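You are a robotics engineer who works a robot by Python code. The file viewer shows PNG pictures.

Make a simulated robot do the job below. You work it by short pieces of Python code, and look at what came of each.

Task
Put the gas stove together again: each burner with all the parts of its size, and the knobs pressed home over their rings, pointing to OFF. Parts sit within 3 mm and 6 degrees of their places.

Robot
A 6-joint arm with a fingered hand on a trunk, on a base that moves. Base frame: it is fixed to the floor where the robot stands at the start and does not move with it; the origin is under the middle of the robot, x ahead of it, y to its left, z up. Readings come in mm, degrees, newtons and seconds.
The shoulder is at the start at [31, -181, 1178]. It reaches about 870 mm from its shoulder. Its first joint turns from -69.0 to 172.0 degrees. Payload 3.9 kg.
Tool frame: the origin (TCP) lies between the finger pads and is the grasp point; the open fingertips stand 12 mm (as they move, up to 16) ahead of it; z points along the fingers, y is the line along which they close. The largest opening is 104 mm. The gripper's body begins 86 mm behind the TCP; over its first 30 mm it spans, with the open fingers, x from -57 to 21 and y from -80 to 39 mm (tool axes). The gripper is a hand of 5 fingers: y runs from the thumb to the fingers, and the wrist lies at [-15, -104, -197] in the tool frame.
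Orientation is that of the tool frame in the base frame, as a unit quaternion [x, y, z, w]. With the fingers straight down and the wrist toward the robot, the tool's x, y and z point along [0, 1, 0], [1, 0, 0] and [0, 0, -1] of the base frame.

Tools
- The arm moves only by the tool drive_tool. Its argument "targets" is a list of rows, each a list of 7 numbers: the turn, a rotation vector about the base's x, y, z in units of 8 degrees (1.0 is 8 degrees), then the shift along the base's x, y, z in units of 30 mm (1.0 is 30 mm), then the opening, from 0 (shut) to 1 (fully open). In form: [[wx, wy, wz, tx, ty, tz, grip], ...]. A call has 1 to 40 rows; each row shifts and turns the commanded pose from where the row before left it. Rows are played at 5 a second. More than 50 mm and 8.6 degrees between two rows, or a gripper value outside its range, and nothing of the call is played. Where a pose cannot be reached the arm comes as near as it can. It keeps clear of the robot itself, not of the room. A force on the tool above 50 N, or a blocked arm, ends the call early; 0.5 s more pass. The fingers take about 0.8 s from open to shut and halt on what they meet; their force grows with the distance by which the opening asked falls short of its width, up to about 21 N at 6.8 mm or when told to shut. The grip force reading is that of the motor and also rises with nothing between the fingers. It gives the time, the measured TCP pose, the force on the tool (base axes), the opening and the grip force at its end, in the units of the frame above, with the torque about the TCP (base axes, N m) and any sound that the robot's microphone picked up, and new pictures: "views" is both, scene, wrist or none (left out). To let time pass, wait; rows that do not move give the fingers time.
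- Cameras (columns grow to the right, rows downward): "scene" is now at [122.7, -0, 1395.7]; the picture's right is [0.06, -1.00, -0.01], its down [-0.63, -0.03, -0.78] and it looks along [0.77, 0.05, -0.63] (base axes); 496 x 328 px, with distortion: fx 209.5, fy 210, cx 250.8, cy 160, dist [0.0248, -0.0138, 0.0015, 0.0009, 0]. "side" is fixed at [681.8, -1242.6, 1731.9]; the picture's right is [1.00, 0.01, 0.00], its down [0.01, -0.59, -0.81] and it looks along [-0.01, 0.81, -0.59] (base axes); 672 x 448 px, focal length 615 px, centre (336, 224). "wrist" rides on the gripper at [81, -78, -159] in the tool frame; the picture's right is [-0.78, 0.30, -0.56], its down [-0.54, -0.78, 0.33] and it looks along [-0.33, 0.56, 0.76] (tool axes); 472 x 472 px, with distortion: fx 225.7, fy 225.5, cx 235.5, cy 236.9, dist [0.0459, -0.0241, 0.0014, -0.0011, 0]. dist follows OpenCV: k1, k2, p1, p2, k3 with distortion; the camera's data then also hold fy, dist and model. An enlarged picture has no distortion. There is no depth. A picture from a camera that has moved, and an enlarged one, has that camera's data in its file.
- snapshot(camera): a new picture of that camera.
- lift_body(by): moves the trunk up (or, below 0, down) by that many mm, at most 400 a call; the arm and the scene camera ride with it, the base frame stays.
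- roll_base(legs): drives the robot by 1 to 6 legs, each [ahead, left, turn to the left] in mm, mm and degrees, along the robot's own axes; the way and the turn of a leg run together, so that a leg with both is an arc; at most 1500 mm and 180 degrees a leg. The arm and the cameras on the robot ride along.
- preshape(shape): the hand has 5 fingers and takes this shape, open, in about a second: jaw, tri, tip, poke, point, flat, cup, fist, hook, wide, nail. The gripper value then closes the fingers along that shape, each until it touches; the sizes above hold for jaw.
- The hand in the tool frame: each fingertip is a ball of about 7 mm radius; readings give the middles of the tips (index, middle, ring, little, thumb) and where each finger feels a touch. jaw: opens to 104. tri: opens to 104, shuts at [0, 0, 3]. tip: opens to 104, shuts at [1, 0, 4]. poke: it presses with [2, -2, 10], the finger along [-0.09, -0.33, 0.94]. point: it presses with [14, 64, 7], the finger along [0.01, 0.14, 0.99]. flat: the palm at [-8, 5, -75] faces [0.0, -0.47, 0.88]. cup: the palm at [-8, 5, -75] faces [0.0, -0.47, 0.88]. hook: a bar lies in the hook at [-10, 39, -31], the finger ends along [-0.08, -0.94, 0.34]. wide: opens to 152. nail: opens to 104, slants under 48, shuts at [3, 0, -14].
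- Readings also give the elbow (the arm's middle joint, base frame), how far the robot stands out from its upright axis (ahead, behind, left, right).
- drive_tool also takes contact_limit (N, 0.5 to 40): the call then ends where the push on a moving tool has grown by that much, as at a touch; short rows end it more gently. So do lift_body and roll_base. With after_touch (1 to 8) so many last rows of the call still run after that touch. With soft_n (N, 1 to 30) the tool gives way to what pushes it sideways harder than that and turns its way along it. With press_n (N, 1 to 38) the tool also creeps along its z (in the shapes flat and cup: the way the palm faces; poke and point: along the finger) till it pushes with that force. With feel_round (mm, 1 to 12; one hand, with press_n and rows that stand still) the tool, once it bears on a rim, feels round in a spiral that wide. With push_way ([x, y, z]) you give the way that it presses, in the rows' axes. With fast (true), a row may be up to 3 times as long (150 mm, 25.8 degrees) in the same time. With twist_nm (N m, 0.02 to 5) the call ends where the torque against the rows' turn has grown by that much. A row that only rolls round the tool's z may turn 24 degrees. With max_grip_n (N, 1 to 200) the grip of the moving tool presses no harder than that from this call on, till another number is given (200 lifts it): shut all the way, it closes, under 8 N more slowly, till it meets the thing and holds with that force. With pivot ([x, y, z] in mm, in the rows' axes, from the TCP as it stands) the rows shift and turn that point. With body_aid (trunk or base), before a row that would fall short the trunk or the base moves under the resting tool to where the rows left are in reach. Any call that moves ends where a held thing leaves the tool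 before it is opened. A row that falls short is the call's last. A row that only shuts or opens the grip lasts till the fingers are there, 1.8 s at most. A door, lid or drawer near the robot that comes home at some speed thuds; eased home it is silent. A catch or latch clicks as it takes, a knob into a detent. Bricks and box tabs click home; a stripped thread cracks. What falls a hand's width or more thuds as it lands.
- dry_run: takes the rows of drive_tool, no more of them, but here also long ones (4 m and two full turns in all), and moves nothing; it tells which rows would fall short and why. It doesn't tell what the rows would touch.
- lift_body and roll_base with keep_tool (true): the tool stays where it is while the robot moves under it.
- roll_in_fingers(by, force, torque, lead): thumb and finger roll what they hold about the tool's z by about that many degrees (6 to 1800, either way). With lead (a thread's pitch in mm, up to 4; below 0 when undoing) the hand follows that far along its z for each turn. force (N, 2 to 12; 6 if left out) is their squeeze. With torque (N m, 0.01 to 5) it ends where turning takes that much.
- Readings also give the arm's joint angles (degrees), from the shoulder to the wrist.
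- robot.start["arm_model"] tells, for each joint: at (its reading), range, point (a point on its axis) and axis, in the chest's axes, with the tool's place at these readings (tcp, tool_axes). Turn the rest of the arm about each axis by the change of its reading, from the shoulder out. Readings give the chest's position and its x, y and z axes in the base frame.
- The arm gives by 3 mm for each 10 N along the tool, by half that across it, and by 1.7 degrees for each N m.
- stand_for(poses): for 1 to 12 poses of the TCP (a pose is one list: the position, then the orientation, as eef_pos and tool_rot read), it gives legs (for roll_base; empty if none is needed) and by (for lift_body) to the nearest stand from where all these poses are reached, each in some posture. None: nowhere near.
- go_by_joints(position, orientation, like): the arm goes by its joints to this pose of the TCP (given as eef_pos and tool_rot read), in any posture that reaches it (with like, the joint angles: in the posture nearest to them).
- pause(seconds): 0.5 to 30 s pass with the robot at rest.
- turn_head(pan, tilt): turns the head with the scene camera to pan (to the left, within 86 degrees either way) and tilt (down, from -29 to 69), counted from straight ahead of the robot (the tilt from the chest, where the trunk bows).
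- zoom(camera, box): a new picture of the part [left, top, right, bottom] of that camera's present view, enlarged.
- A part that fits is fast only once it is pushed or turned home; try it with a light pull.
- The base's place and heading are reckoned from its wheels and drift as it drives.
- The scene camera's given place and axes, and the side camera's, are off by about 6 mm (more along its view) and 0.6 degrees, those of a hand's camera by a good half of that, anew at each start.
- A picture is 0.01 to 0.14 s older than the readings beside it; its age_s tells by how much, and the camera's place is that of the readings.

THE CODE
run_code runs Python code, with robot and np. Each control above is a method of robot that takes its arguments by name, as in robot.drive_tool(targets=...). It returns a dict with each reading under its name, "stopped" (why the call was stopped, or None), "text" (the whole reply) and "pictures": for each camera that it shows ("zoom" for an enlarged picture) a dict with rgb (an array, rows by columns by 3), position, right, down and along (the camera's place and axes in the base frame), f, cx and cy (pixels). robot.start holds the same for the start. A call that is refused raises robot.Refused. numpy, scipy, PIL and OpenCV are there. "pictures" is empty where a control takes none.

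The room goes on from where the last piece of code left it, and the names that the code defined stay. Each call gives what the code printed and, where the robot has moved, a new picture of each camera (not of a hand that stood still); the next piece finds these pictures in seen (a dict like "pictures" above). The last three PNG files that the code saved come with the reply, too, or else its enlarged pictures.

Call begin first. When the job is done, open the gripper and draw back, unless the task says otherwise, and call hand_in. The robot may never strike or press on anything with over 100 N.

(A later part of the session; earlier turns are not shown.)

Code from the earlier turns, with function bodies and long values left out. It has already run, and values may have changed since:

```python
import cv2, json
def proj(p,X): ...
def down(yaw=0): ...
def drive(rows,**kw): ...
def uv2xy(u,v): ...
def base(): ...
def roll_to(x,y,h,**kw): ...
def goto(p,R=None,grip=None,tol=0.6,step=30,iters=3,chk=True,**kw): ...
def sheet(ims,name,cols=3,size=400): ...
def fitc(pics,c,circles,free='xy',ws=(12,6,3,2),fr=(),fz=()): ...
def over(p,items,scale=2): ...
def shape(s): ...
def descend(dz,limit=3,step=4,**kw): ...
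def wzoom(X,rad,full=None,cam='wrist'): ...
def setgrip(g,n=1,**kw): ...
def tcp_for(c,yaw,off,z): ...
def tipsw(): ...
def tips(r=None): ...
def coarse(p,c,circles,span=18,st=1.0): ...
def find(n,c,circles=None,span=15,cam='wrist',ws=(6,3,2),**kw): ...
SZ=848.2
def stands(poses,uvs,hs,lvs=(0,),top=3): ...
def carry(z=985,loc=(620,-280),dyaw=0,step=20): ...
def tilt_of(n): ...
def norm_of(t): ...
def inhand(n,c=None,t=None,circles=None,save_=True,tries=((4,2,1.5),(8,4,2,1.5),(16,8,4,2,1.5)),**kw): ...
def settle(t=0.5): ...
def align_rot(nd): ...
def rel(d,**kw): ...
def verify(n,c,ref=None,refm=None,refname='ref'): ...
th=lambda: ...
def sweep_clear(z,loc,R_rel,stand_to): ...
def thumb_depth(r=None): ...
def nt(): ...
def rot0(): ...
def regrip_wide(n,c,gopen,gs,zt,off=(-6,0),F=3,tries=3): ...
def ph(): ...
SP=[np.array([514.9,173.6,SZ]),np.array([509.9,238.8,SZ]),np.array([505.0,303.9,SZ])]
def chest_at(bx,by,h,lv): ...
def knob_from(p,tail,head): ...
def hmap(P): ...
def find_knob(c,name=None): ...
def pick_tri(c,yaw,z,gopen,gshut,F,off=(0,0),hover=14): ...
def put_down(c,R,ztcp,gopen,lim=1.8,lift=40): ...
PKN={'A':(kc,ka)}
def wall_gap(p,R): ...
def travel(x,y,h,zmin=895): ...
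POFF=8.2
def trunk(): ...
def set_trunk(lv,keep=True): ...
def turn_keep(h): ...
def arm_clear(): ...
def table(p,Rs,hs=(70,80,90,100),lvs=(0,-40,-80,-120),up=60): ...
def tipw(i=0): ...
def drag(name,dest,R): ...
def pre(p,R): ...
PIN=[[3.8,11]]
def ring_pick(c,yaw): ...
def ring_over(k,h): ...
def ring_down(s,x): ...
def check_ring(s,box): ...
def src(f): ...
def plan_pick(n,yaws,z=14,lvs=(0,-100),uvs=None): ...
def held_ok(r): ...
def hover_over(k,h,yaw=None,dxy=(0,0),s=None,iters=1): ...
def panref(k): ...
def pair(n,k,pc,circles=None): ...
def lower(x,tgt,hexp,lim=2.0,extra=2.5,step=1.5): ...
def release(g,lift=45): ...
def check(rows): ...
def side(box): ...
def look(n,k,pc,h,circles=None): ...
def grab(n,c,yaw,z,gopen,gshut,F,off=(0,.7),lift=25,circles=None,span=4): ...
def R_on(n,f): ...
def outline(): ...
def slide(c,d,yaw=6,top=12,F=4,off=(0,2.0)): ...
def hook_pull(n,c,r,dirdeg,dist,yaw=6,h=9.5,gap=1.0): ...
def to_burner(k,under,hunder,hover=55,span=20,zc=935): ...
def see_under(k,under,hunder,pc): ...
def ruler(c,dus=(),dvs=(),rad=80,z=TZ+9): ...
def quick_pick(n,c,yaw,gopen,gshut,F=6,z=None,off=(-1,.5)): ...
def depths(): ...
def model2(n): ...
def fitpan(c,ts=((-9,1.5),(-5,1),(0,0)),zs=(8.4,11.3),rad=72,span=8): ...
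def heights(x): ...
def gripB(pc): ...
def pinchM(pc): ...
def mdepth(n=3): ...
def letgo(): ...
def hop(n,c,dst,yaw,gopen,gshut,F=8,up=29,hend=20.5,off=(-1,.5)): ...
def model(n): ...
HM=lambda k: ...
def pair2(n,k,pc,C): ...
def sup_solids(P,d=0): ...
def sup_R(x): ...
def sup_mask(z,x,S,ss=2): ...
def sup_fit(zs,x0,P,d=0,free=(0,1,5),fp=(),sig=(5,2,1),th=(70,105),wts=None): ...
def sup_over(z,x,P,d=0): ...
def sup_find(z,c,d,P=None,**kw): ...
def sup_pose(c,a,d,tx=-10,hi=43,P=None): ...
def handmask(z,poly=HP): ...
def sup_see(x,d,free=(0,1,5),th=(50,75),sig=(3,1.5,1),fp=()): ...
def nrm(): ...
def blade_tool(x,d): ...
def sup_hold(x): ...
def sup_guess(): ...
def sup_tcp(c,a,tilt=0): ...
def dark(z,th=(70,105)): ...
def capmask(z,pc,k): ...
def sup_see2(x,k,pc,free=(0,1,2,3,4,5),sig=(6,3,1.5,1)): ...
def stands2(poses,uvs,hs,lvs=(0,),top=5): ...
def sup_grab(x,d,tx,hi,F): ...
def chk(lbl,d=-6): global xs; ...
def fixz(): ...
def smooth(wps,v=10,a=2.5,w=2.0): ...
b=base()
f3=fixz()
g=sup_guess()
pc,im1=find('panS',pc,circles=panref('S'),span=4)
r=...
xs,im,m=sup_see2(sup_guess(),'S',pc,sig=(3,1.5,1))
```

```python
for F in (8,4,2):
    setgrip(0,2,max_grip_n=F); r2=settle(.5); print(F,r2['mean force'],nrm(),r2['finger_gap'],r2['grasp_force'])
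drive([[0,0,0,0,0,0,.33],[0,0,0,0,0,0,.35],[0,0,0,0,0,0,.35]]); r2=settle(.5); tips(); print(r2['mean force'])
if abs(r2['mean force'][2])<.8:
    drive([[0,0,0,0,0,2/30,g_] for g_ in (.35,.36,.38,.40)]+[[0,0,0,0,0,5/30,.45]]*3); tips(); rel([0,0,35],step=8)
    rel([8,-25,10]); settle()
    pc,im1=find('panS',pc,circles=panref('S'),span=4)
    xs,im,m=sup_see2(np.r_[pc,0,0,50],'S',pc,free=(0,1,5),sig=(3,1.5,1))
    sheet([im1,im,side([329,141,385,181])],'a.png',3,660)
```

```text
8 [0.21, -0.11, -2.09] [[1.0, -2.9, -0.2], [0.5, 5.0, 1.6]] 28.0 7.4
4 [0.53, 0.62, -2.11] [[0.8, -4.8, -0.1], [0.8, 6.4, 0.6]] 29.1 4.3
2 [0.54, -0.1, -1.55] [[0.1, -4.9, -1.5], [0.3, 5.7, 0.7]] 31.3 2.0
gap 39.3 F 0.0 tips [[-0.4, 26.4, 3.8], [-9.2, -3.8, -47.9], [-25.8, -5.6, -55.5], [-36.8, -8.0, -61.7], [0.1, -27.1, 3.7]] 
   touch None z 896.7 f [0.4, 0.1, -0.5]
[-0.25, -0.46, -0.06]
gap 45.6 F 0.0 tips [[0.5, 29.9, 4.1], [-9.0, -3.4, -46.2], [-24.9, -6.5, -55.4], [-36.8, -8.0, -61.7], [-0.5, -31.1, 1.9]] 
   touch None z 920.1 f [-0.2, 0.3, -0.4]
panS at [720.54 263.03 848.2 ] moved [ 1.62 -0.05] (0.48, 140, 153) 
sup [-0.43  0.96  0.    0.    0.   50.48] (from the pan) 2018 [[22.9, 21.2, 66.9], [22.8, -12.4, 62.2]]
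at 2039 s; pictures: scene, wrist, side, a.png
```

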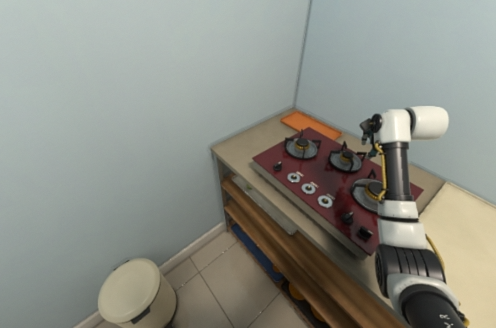

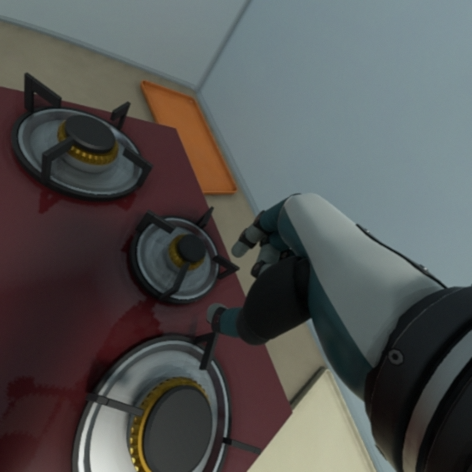

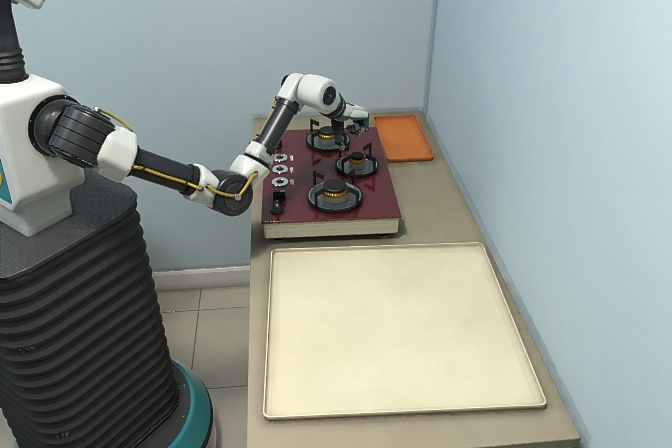

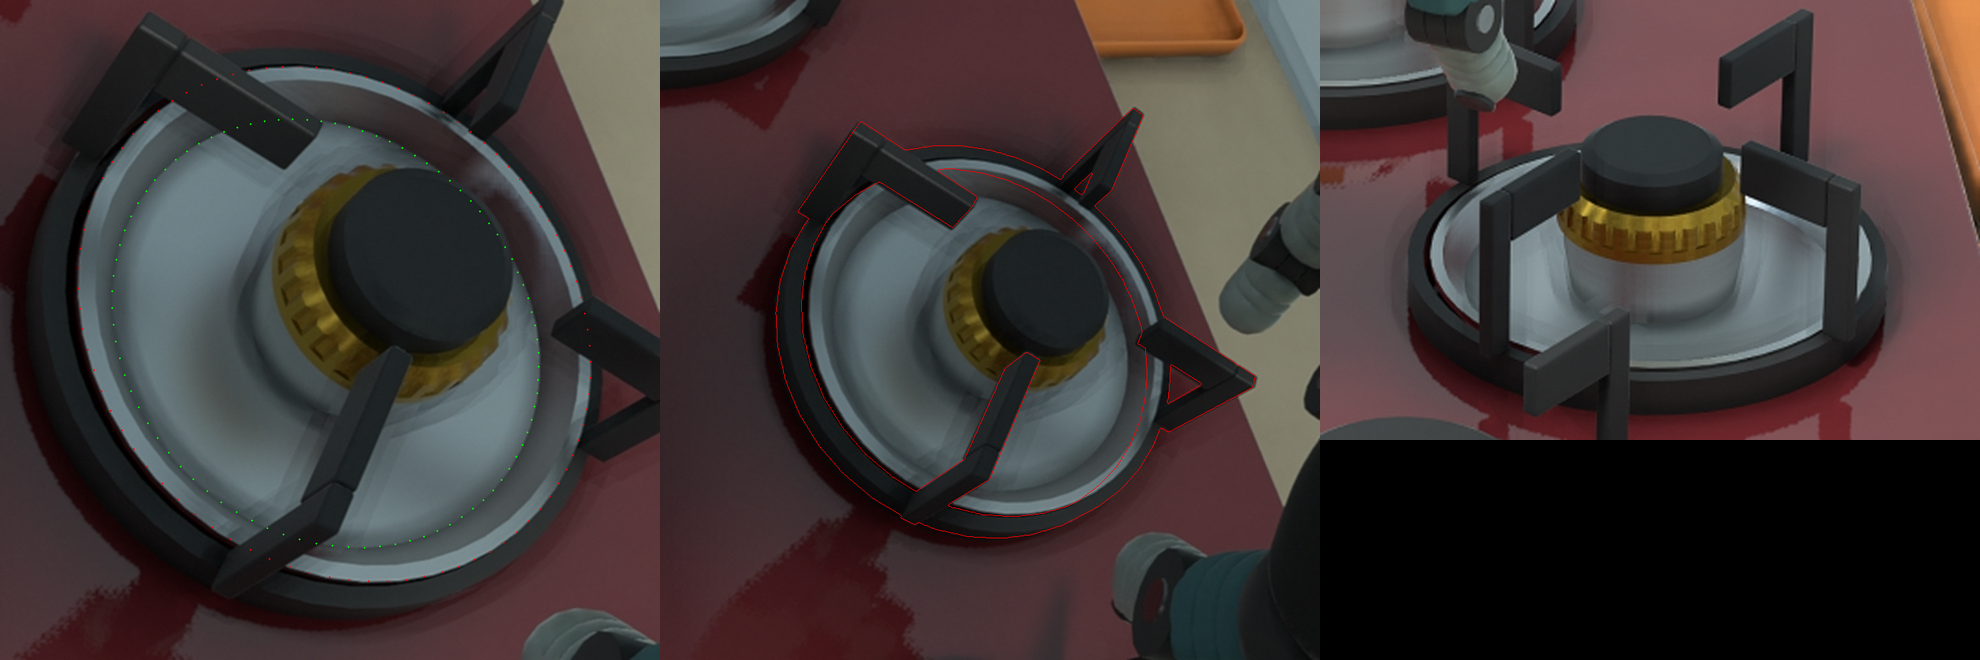

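```python
print(PKN,SP,POFF,PIN); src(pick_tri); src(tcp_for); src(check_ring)
carry(z=1000,dyaw=0)
KP={'A':np.r_[486,387,SZ],'B':np.r_[516,105,SZ],'C':np.r_[515,46,SZ]}; SPN=[np.r_[514,181,SZ],np.r_[508,246,SZ],np.r_[502,311,SZ]]
def P2(c,yaw): return [(c+[0,0,21],down(yaw)),(c+[0,0,90],down(yaw))]
U=[(u,v) for u in (-200,-150,-100,-50) for v in (-180,-120,-60,0)]
print('B,SP0'); o=stands(P2(KP['B'],90)+P2(SPN[0],95),U,[38,44,50,56,62,68],top=3)
print('C,SP1'); o=stands(P2(KP['C'],9)+P2(SPN[1],95),U,[32,38,44,50,56,62,68],top=3)
print('A,SP2'); o=stands(P2(KP['A'],90)+P2(SPN[2],95),U,[50,56,62,68,74,80],top=3)
```

```text
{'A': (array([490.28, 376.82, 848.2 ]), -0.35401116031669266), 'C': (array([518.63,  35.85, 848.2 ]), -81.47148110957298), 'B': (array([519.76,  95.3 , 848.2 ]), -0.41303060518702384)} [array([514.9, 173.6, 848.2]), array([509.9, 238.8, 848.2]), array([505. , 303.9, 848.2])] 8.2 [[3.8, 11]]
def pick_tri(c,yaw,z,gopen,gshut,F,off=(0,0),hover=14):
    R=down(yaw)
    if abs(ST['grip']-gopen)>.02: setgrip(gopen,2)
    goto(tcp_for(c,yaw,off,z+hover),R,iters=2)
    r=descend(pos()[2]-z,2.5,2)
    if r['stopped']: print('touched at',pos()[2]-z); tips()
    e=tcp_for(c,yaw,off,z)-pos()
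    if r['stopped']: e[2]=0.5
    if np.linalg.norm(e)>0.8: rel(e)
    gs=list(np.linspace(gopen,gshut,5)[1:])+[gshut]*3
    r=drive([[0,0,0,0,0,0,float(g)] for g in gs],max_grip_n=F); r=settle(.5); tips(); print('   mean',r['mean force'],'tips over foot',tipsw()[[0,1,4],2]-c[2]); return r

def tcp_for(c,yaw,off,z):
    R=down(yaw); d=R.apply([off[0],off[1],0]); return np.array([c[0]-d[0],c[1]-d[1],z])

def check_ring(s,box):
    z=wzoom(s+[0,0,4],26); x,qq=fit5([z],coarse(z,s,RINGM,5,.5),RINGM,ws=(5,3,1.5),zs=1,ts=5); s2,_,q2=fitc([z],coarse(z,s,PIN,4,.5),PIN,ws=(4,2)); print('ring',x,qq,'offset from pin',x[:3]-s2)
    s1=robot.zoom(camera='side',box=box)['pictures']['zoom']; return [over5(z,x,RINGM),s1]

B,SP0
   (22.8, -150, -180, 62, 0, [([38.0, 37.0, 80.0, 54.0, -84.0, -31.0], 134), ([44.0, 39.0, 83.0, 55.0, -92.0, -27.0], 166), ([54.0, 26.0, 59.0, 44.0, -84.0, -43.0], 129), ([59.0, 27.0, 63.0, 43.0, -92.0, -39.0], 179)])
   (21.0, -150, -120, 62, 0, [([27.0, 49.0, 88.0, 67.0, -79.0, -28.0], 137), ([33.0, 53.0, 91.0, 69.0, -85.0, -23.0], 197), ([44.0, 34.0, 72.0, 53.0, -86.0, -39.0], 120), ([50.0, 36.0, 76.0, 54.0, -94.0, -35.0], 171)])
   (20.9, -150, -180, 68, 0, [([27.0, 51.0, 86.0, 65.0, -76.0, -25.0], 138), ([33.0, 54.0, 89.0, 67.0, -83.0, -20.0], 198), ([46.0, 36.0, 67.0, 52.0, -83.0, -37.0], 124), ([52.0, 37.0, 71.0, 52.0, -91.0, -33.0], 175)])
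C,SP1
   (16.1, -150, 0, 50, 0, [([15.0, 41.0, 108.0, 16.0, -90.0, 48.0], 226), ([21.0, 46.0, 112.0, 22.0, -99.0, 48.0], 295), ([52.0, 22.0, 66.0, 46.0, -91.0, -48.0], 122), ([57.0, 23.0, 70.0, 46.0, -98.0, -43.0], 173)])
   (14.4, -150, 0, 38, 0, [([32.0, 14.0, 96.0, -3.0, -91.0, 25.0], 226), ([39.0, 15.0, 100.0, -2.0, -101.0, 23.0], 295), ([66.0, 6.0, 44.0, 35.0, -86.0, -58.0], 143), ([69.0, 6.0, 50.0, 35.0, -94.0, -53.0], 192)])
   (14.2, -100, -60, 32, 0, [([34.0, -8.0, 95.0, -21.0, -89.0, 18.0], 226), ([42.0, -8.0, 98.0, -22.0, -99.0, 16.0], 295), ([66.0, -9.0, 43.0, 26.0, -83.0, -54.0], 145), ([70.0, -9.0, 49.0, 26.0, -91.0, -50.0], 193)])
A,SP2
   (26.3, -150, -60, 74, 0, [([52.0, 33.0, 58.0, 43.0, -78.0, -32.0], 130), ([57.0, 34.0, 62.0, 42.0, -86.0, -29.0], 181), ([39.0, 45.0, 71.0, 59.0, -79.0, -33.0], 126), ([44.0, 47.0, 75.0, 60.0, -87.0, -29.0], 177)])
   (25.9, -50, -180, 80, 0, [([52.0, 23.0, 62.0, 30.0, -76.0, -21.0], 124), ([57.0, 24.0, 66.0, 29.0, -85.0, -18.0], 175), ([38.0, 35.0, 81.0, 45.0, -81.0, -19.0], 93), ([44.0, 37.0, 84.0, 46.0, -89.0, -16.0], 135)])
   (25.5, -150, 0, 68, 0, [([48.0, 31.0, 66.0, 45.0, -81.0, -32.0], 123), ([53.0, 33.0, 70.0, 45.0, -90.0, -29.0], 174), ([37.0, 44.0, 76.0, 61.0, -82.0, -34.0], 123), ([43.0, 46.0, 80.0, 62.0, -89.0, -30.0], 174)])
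at 2042 s; pictures: scene, wrist, side
```

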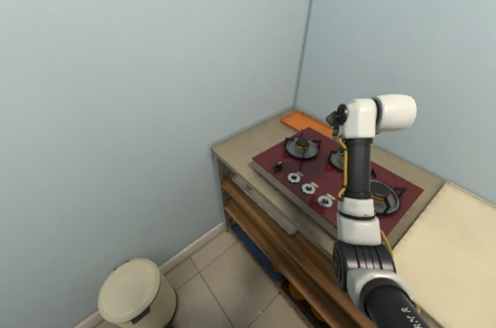

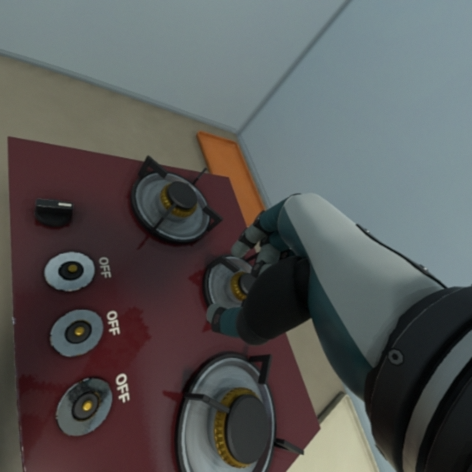

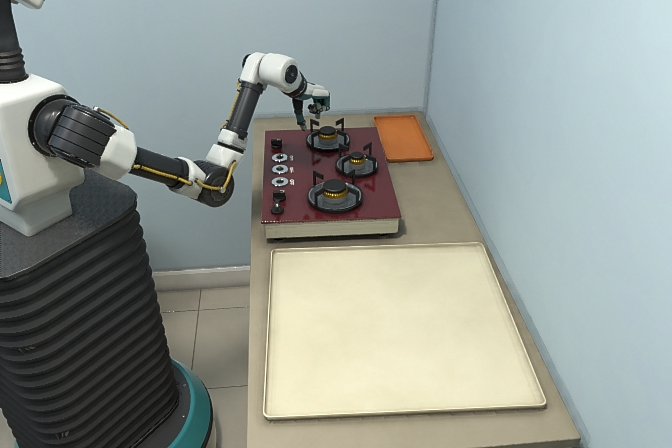

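```python
bb=uv2xy(-150,-150); travel(bb[0],bb[1],62); shape('tri'); setgrip(.3,3)
t=SPN[0]+[0,0,75]; print(pre(t,down(94)))
goto(t+[0,0,40],down(80),iters=0); goto(t,down(94),iters=1); settle()
ims=[]; PS=[]
for s in SPN:
    z=wzoom(s+[0,0,5],26); s2,_,q2=fitc([z],coarse(z,s,PIN+[[10,4]],12,.5),PIN,ws=(4,2)); PS.append(s2); print(s2,q2); ims.append(over(z,[(s2,PIN)]))
PS=np.array(PS); d=PS[2]-PS[0]; print('row normal',np.degrees(np.arctan2(d[1],d[0]))-90,np.linalg.norm(d))
ims+=[wzoom(PS[0]+[0,0,8],10),wzoom(PS[0]+[25,0,0],45),side([262,148,312,216])]
sheet(ims,'a.png',3,640)
```

```text
base [-135.1 -165.1   62.1]
(0.0, 23, 162, array([ 300., -100., 1012.]), 458)
[511.25 181.03 848.2 ] (0.23, 120, 120)
[506.05 247.15 848.2 ] (0.3, 120, 120)
[500.61 313.46 848.2 ] (0.3, 88, 92)
row normal 4.594499592854149 132.8563084355164
at 2051 s; pictures: scene, wrist, side, a.png
```

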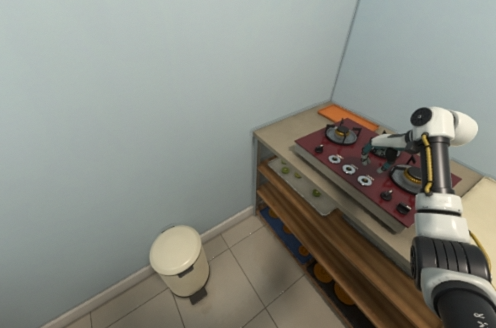

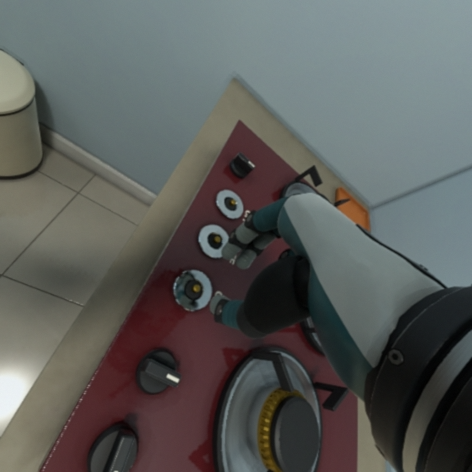

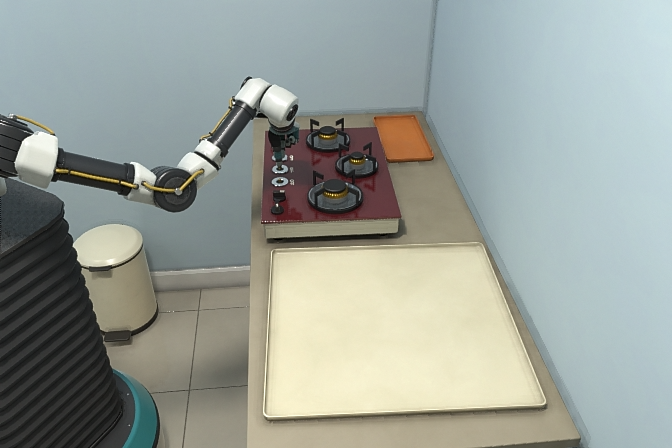

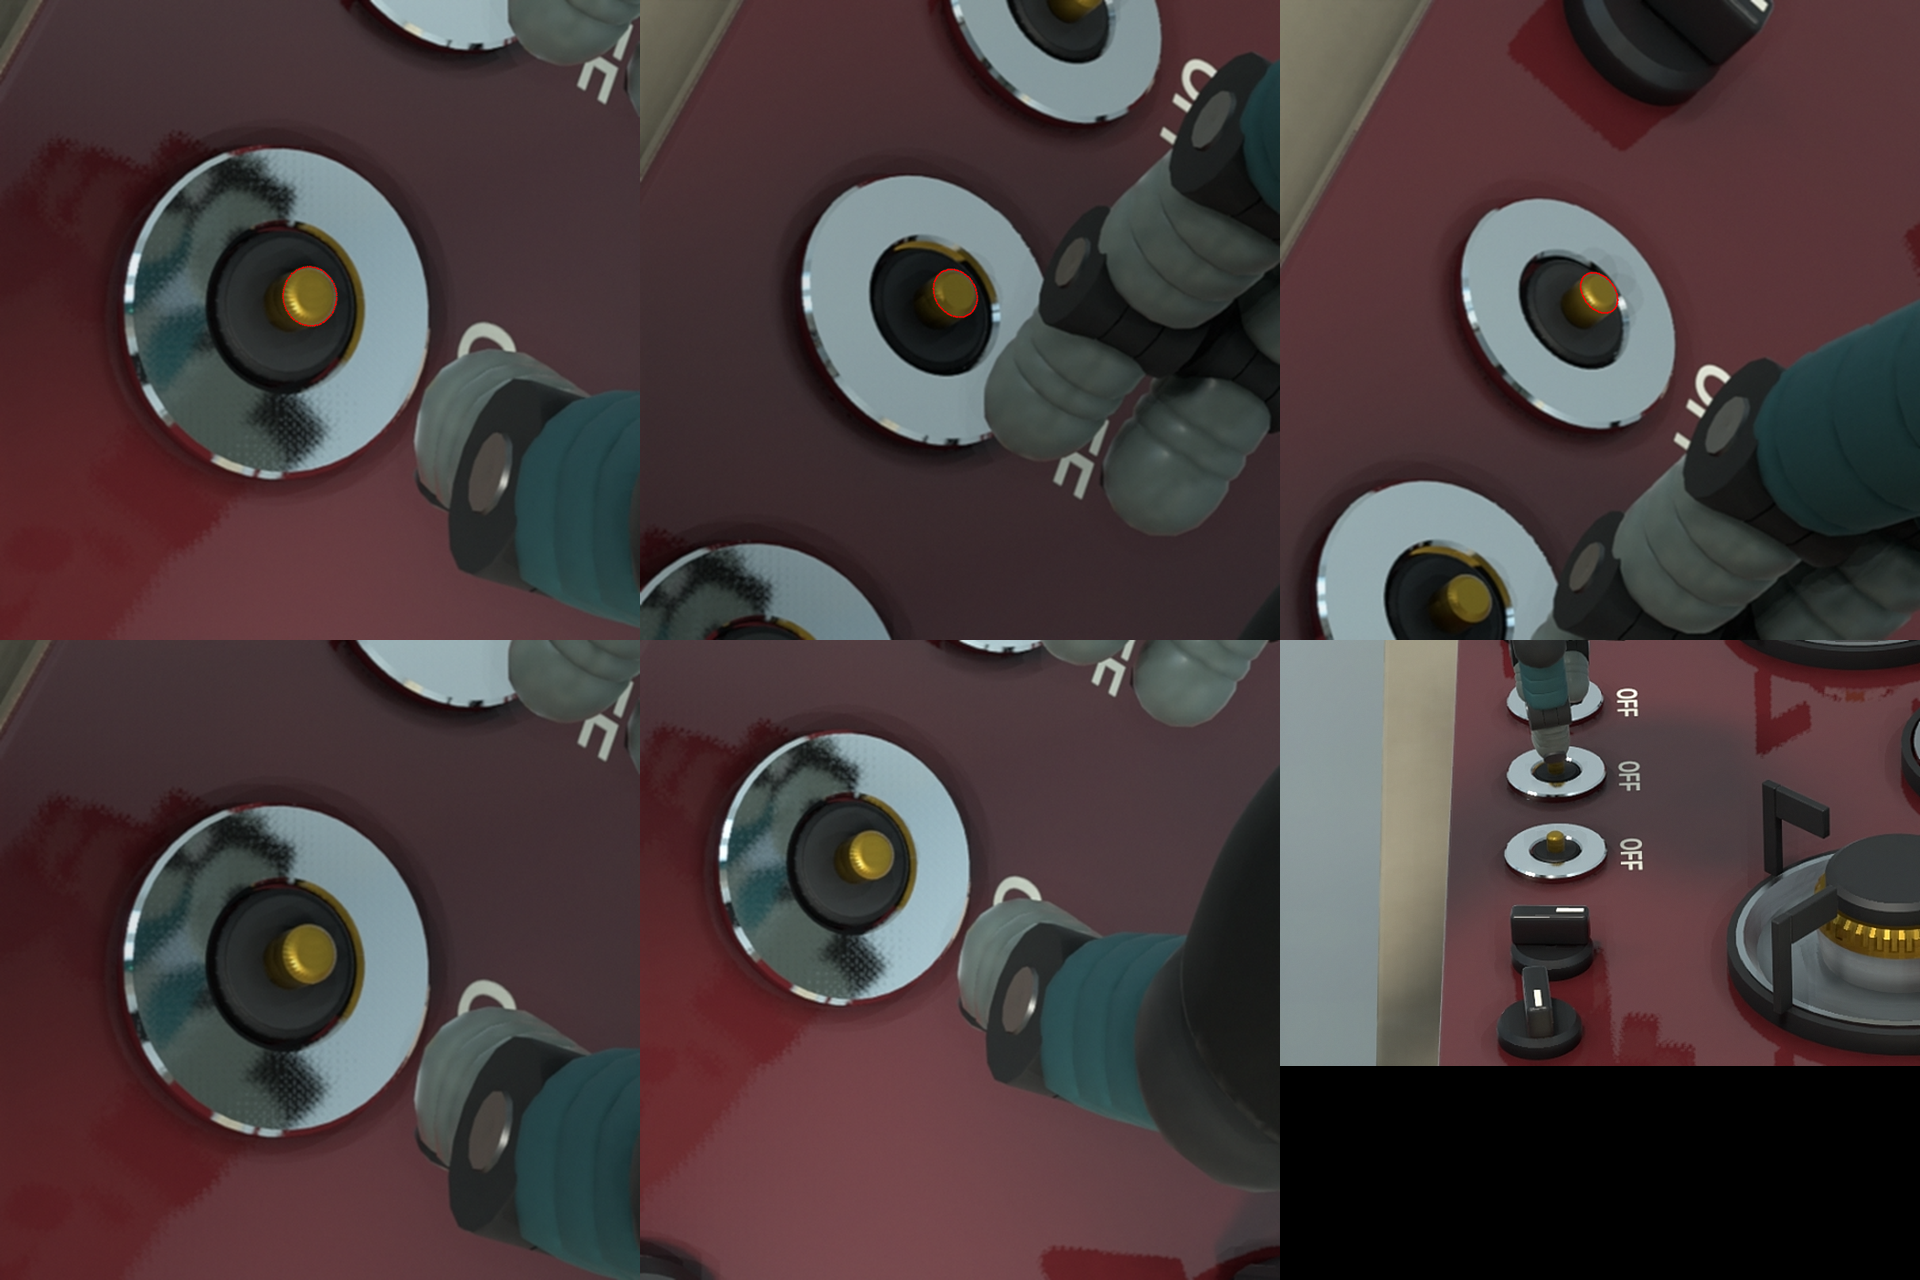

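```python
Z=[wzoom(PS[0]+[0,0,8],18)]
goto(KP['B']+[0,0,62],down(90),iters=1); settle(); Z.append(wzoom(PS[0]+[0,0,8],18))
kc,ka,im=find_knob(KP['B'])
goto(PS[0]+[50,30,80],down(70),iters=1); settle(); Z.append(wzoom(PS[0]+[0,0,8],18))
cs=[fitc([z],coarse(z,PS[0],PIN,4,.5),PIN,ws=(4,2))[0] for z in Z]
A=[];b_=[]
for z,c_ in zip(Z,cs):
    o=np.array(z['position']); d=c_+[0,0,11]-o; d/=np.linalg.norm(d); M=np.eye(3)-np.outer(d,d); A.append(M); b_.append(M@o); print(c_,d.round(2))
X=np.linalg.lstsq(np.vstack(A),np.concatenate(b_),rcond=None)[0]; print('pin top',X-[0,0,SZ])
sheet([over(z,[(c_,PIN)]) for z,c_ in zip(Z,cs)]+[im],'a.png',2,600)
```

```text
knob at [515.17 101.12 848.2 ] points 3.3 mark [ 2.46 10.11]
[511.25 181.04 848.2 ] [ 0.29  0.34 -0.89]
[510.85 181.01 848.2 ] [ 0.28  0.57 -0.77]
[512.07 180.11 848.2 ] [ 0.22  0.07 -0.97]
pin top [511.05 180.31  12.13]
at 2055 s; pictures: scene, wrist, side, a.png
```

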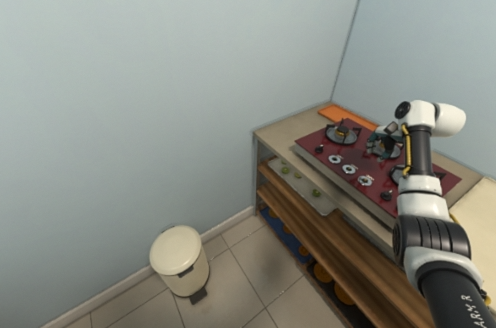

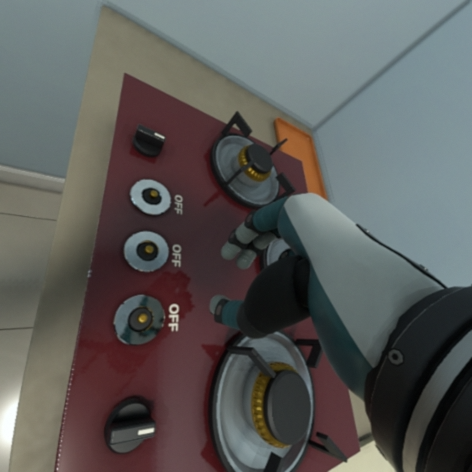

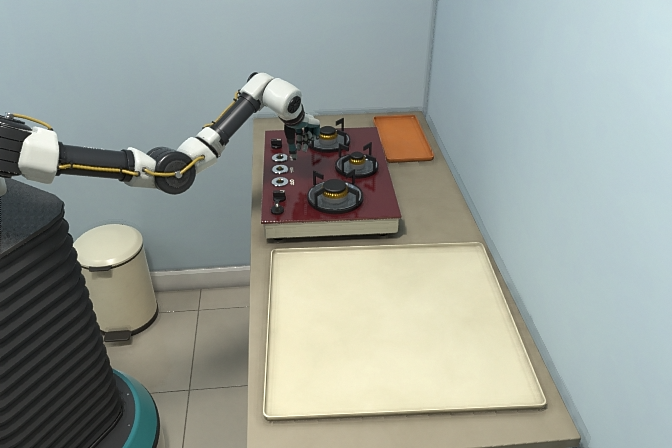

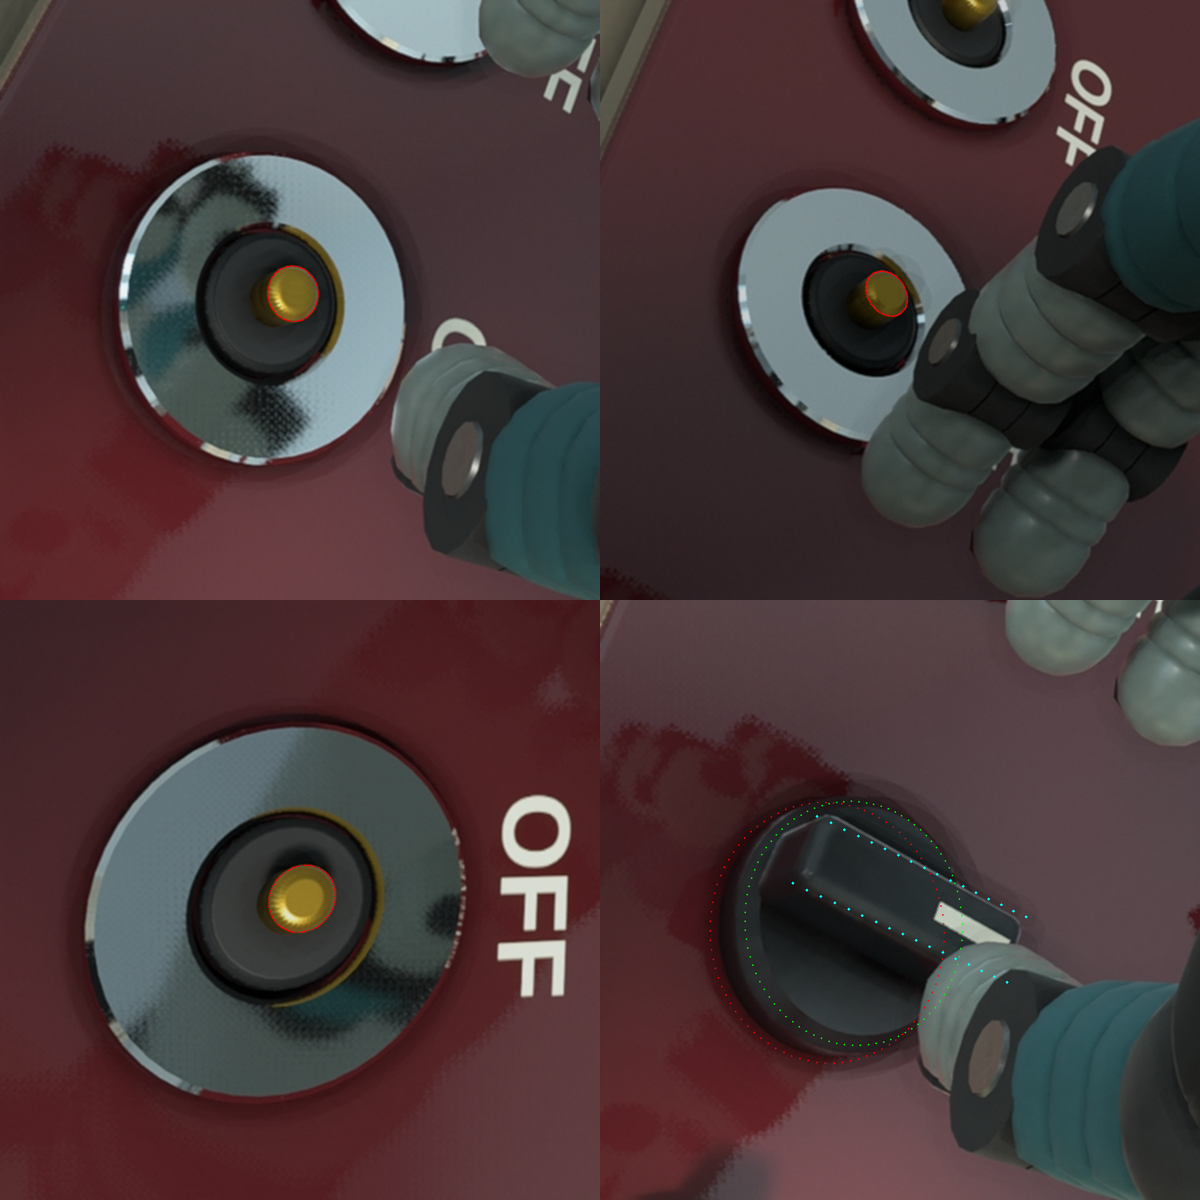

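```python
ZK=[wzoom(kc+[0,0,12],22)]
goto(kc+[35,-20,62],down(90),iters=1); settle(); ZK.append(wzoom(kc+[0,0,12],22))
goto(kc+[40,-70,70],down(70),iters=1); settle(); ZK.append(wzoom(kc+[0,0,12],22))
ZK.append(side([264,186,294,216]))
sheet(ZK,'a.png',2,800)
```

```text
at 2060 s; pictures: scene, wrist, side, a.png
```

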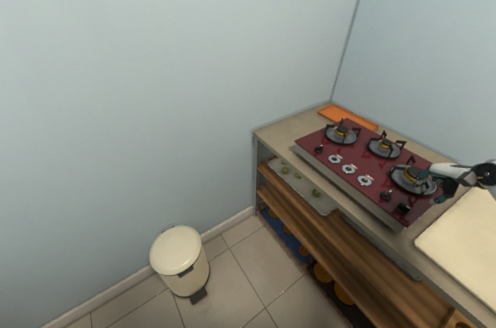

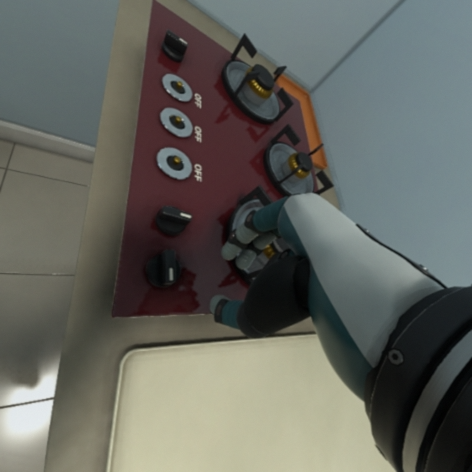

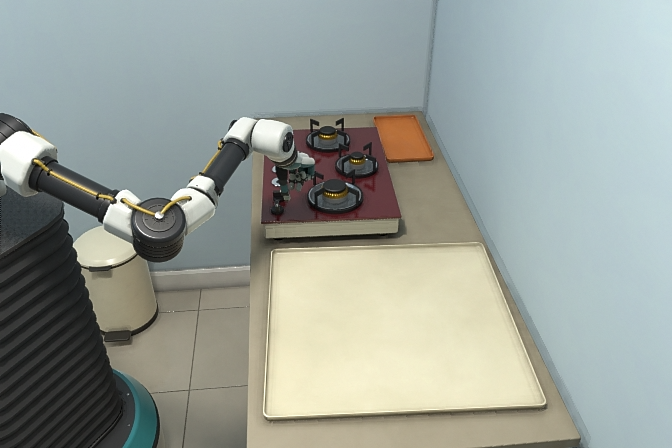

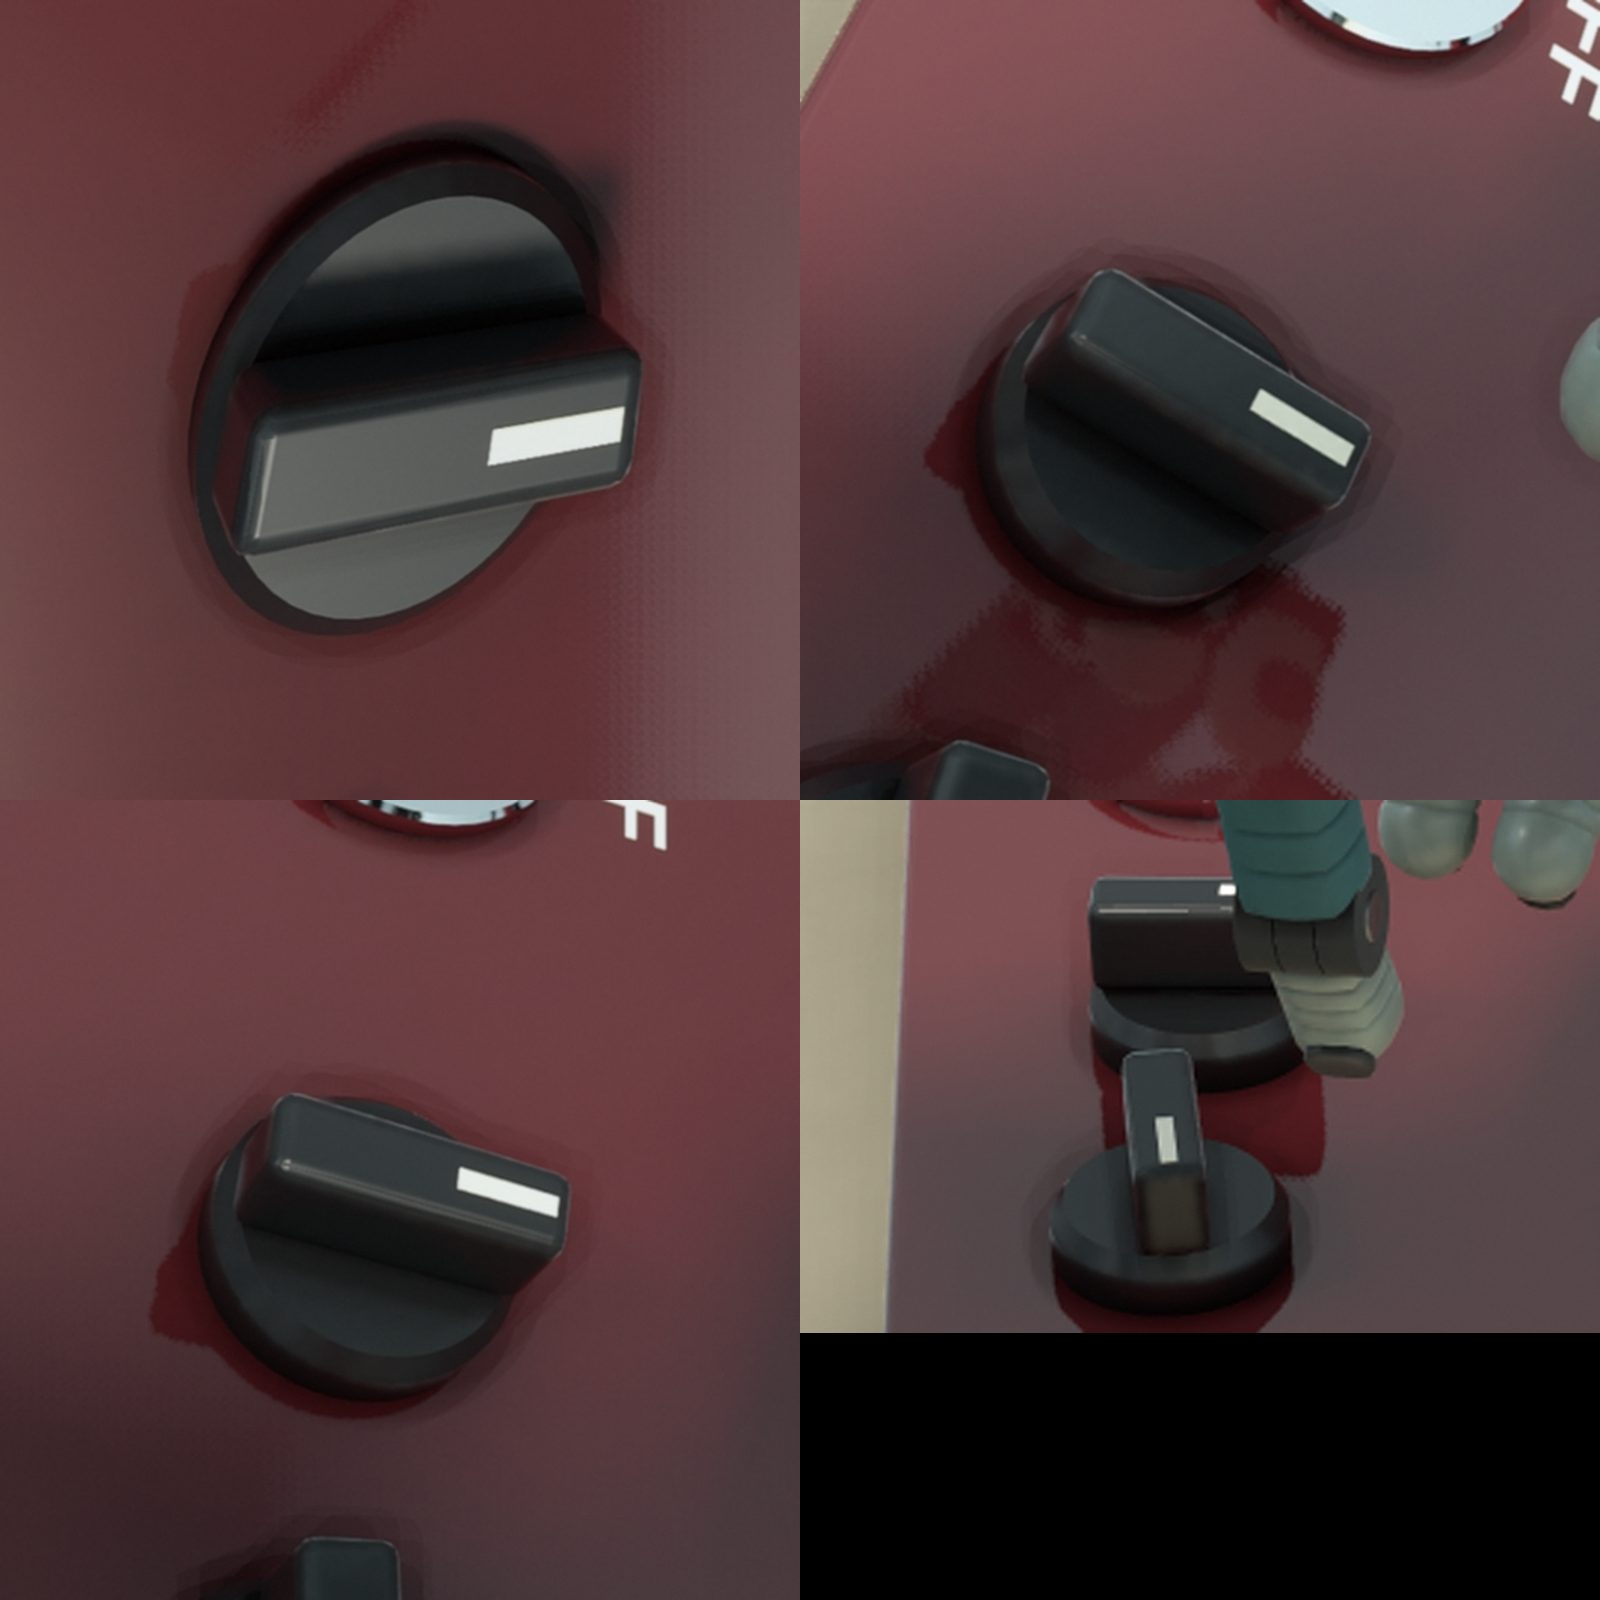

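```python
KNP=dict(r=17.3,hs=5.5,r2=15,h2=8.5,L=15.5,W=4.7,H=23.5,m0=3.3,m1=14.3,mw=1.25)
def kn_solids(P):
    a=np.linspace(0,2*np.pi,48,endpoint=False)
    sk=np.vstack([np.c_[r*np.cos(a),r*np.sin(a),0*a+h] for r,h in ((P['r']-.4,0),(P['r'],.5),(P['r'],P['hs']),(P['r2'],P['h2']))])
    e=.8; bar=np.array([[sx*(P['L']-ex),sy*(P['W']-ey),z] for sx in(-1,1) for sy in(-1,1) for ex,ey,z in ((e,0,7),(0,e,7),(e,0,P['H']-e),(0,e,P['H']-e),(e,e,P['H']))])
    mk=np.array([[m,s*P['mw'],P['H']] for m in (P['m0'],P['m1']) for s in (-1,1)])
    return [sk,bar],[mk]
def cvx(z,x,S,ss=3):
    h,w=z['rgb'].shape[:2]; m=np.zeros((h*ss,w*ss),np.uint8); R=sup_R(x)
    for s in S:
        u=(proj(z,x[:3]+R.apply(s))+.5)*ss-.5; cv2.fillConvexPoly(m,cv2.convexHull(np.round(u*16).astype(np.int32)),255,cv2.LINE_8,4)
    return cv2.resize(m,(w,h),interpolation=cv2.INTER_AREA).astype(np.float32)/255
def kn_maps(z):
    a=cv2.GaussianBlur(np.asarray(z['rgb'],np.float32),(0,0),.7); v=a.max(2); red=(a[...,0]-(a[...,1]+a[...,2])/2)/(v+4)
    return np.clip((.22-red)/.12,0,1), np.clip((a.min(2)-95)/60,0,1)
def kn_fit(zs,x0,P,free=(0,1,5),fp=(),sig=(6,3,1.5),wts=None,wm=2.0,maps=None):
    x0=np.array(x0,float); P=dict(P); Ds=maps or [kn_maps(z) for z in zs]; v=np.r_[x0[list(free)],[P[k] for k in fp]]
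    def un(v):
        x=x0.copy(); x[list(free)]=v[:len(free)]; Q=dict(P); Q.update(zip(fp,v[len(free):])); return x,Q
    for s in sig:
        bl=lambda m:cv2.GaussianBlur(m,(0,0),s)[::2,::2]
        Db=[(bl(a),bl(b)) for a,b in Ds]
        def f(v):
            x,Q=un(v); S,M=kn_solids(Q); o=[]
            for i,(z,(a,b)) in enumerate(zip(zs,Db)):
                w=1 if wts is None else wts[i][::2,::2]; o+=[((bl(cvx(z,x,S))-a)*w).ravel(),((bl(cvx(z,x,M))-b)*w*wm).ravel()]
            return np.concatenate(o)
        for it in range(5):
            r=f(v); hh=np.array([.6 if (i<len(free) and free[i]>2) else .15 for i in range(len(v))])
            J=np.array([(f(v+np.eye(len(v))[i]*hh[i])-f(v-np.eye(len(v))[i]*hh[i]))/2/hh[i] for i in range(len(v))]).T
            dv=-np.linalg.solve(J.T@J+1e-1*np.eye(len(v)),J.T@r); dv*=min(1,3/max(abs(dv).max(),1e-9)); v=v+dv
            if abs(dv).max()<.04: break
    x,Q=un(v); return x,Q,float((f(v)**2).sum())
def kn_over(z,x,P):
    I=cv2.resize(np.asarray(z['rgb']).copy(),None,fx=2,fy=2,interpolation=cv2.INTER_CUBIC); I=(255*(I/255.)**.7).astype(np.uint8)
    for S,col in zip(kn_solids(P),((0,255,0),(0,0,255))):
        mm=(cv2.resize(cvx(z,x,S),None,fx=2,fy=2)>.5).astype(np.uint8); cs,_=cv2.findContours(mm,cv2.RETR_LIST,cv2.CHAIN_APPROX_NONE); cv2.drawContours(I,cs,-1,col,1)
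    return I
XK=[]
for z in ZK[:3]:
    x,Q,e=kn_fit([z],np.r_[kc,0,0,0],KNP); XK.append(x); print(x,e)
x,Q,e=kn_fit([ZK[1]],XK[1],KNP,fp=('r','L','W','H','m0','m1','mw'),sig=(3,1.5)); print(x,{k:round(v,2) for k,v in Q.items()},e)
x2_,Q2,e=kn_fit([ZK[2]],XK[2],KNP,fp=('r','L','W','H','m0','m1','mw'),sig=(3,1.5)); print(x2_,{k:round(v,2) for k,v in Q2.items()},e)
x0_,Q0,e=kn_fit([ZK[0]],XK[0],KNP,fp=('r','L','W','H','m0','m1','mw'),sig=(3,1.5)); print(x0_,{k:round(v,2) for k,v in Q0.items()},e)
sheet([kn_over(ZK[0],x0_,Q0),kn_over(ZK[1],x,Q),kn_over(ZK[2],x2_,Q2)]+[(kn_maps(z)[0]*255)[...,None].repeat(3,2) for z in ZK[:3]],'a.png',3,640)
```

```text
[517.31 100.55 848.2    0.     0.    -1.86] 1908.575439453125
[516.69 100.66 848.2    0.     0.    -4.12] 8362.078125
[516.58 101.1  848.2    0.     0.    -3.13] 3099.35107421875
[516.33 100.21 848.2    0.     0.     0.12] {'r': 15.75, 'hs': 5.5, 'r2': 15, 'h2': 8.5, 'L': 15.77, 'W': 4.64, 'H': 22.97, 'm0': 3.03, 'm1': 14.14, 'mw': 1.22} 7810.59423828125
[516.59 100.78 848.2    0.     0.    -0.15] {'r': 15.69, 'hs': 5.5, 'r2': 15, 'h2': 8.5, 'L': 15.27, 'W': 4.28, 'H': 23.21, 'm0': 2.87, 'm1': 14.09, 'mw': 1.3} 2556.5537109375
[516.76 100.21 848.2    0.     0.    -0.62] {'r': 16.01, 'hs': 5.5, 'r2': 15, 'h2': 8.5, 'L': 15.91, 'W': 4.34, 'H': 23.11, 'm0': 3.34, 'm1': 14.6, 'mw': 1.26} 837.4600219726562
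at 2060 s; pictures: a.png
```

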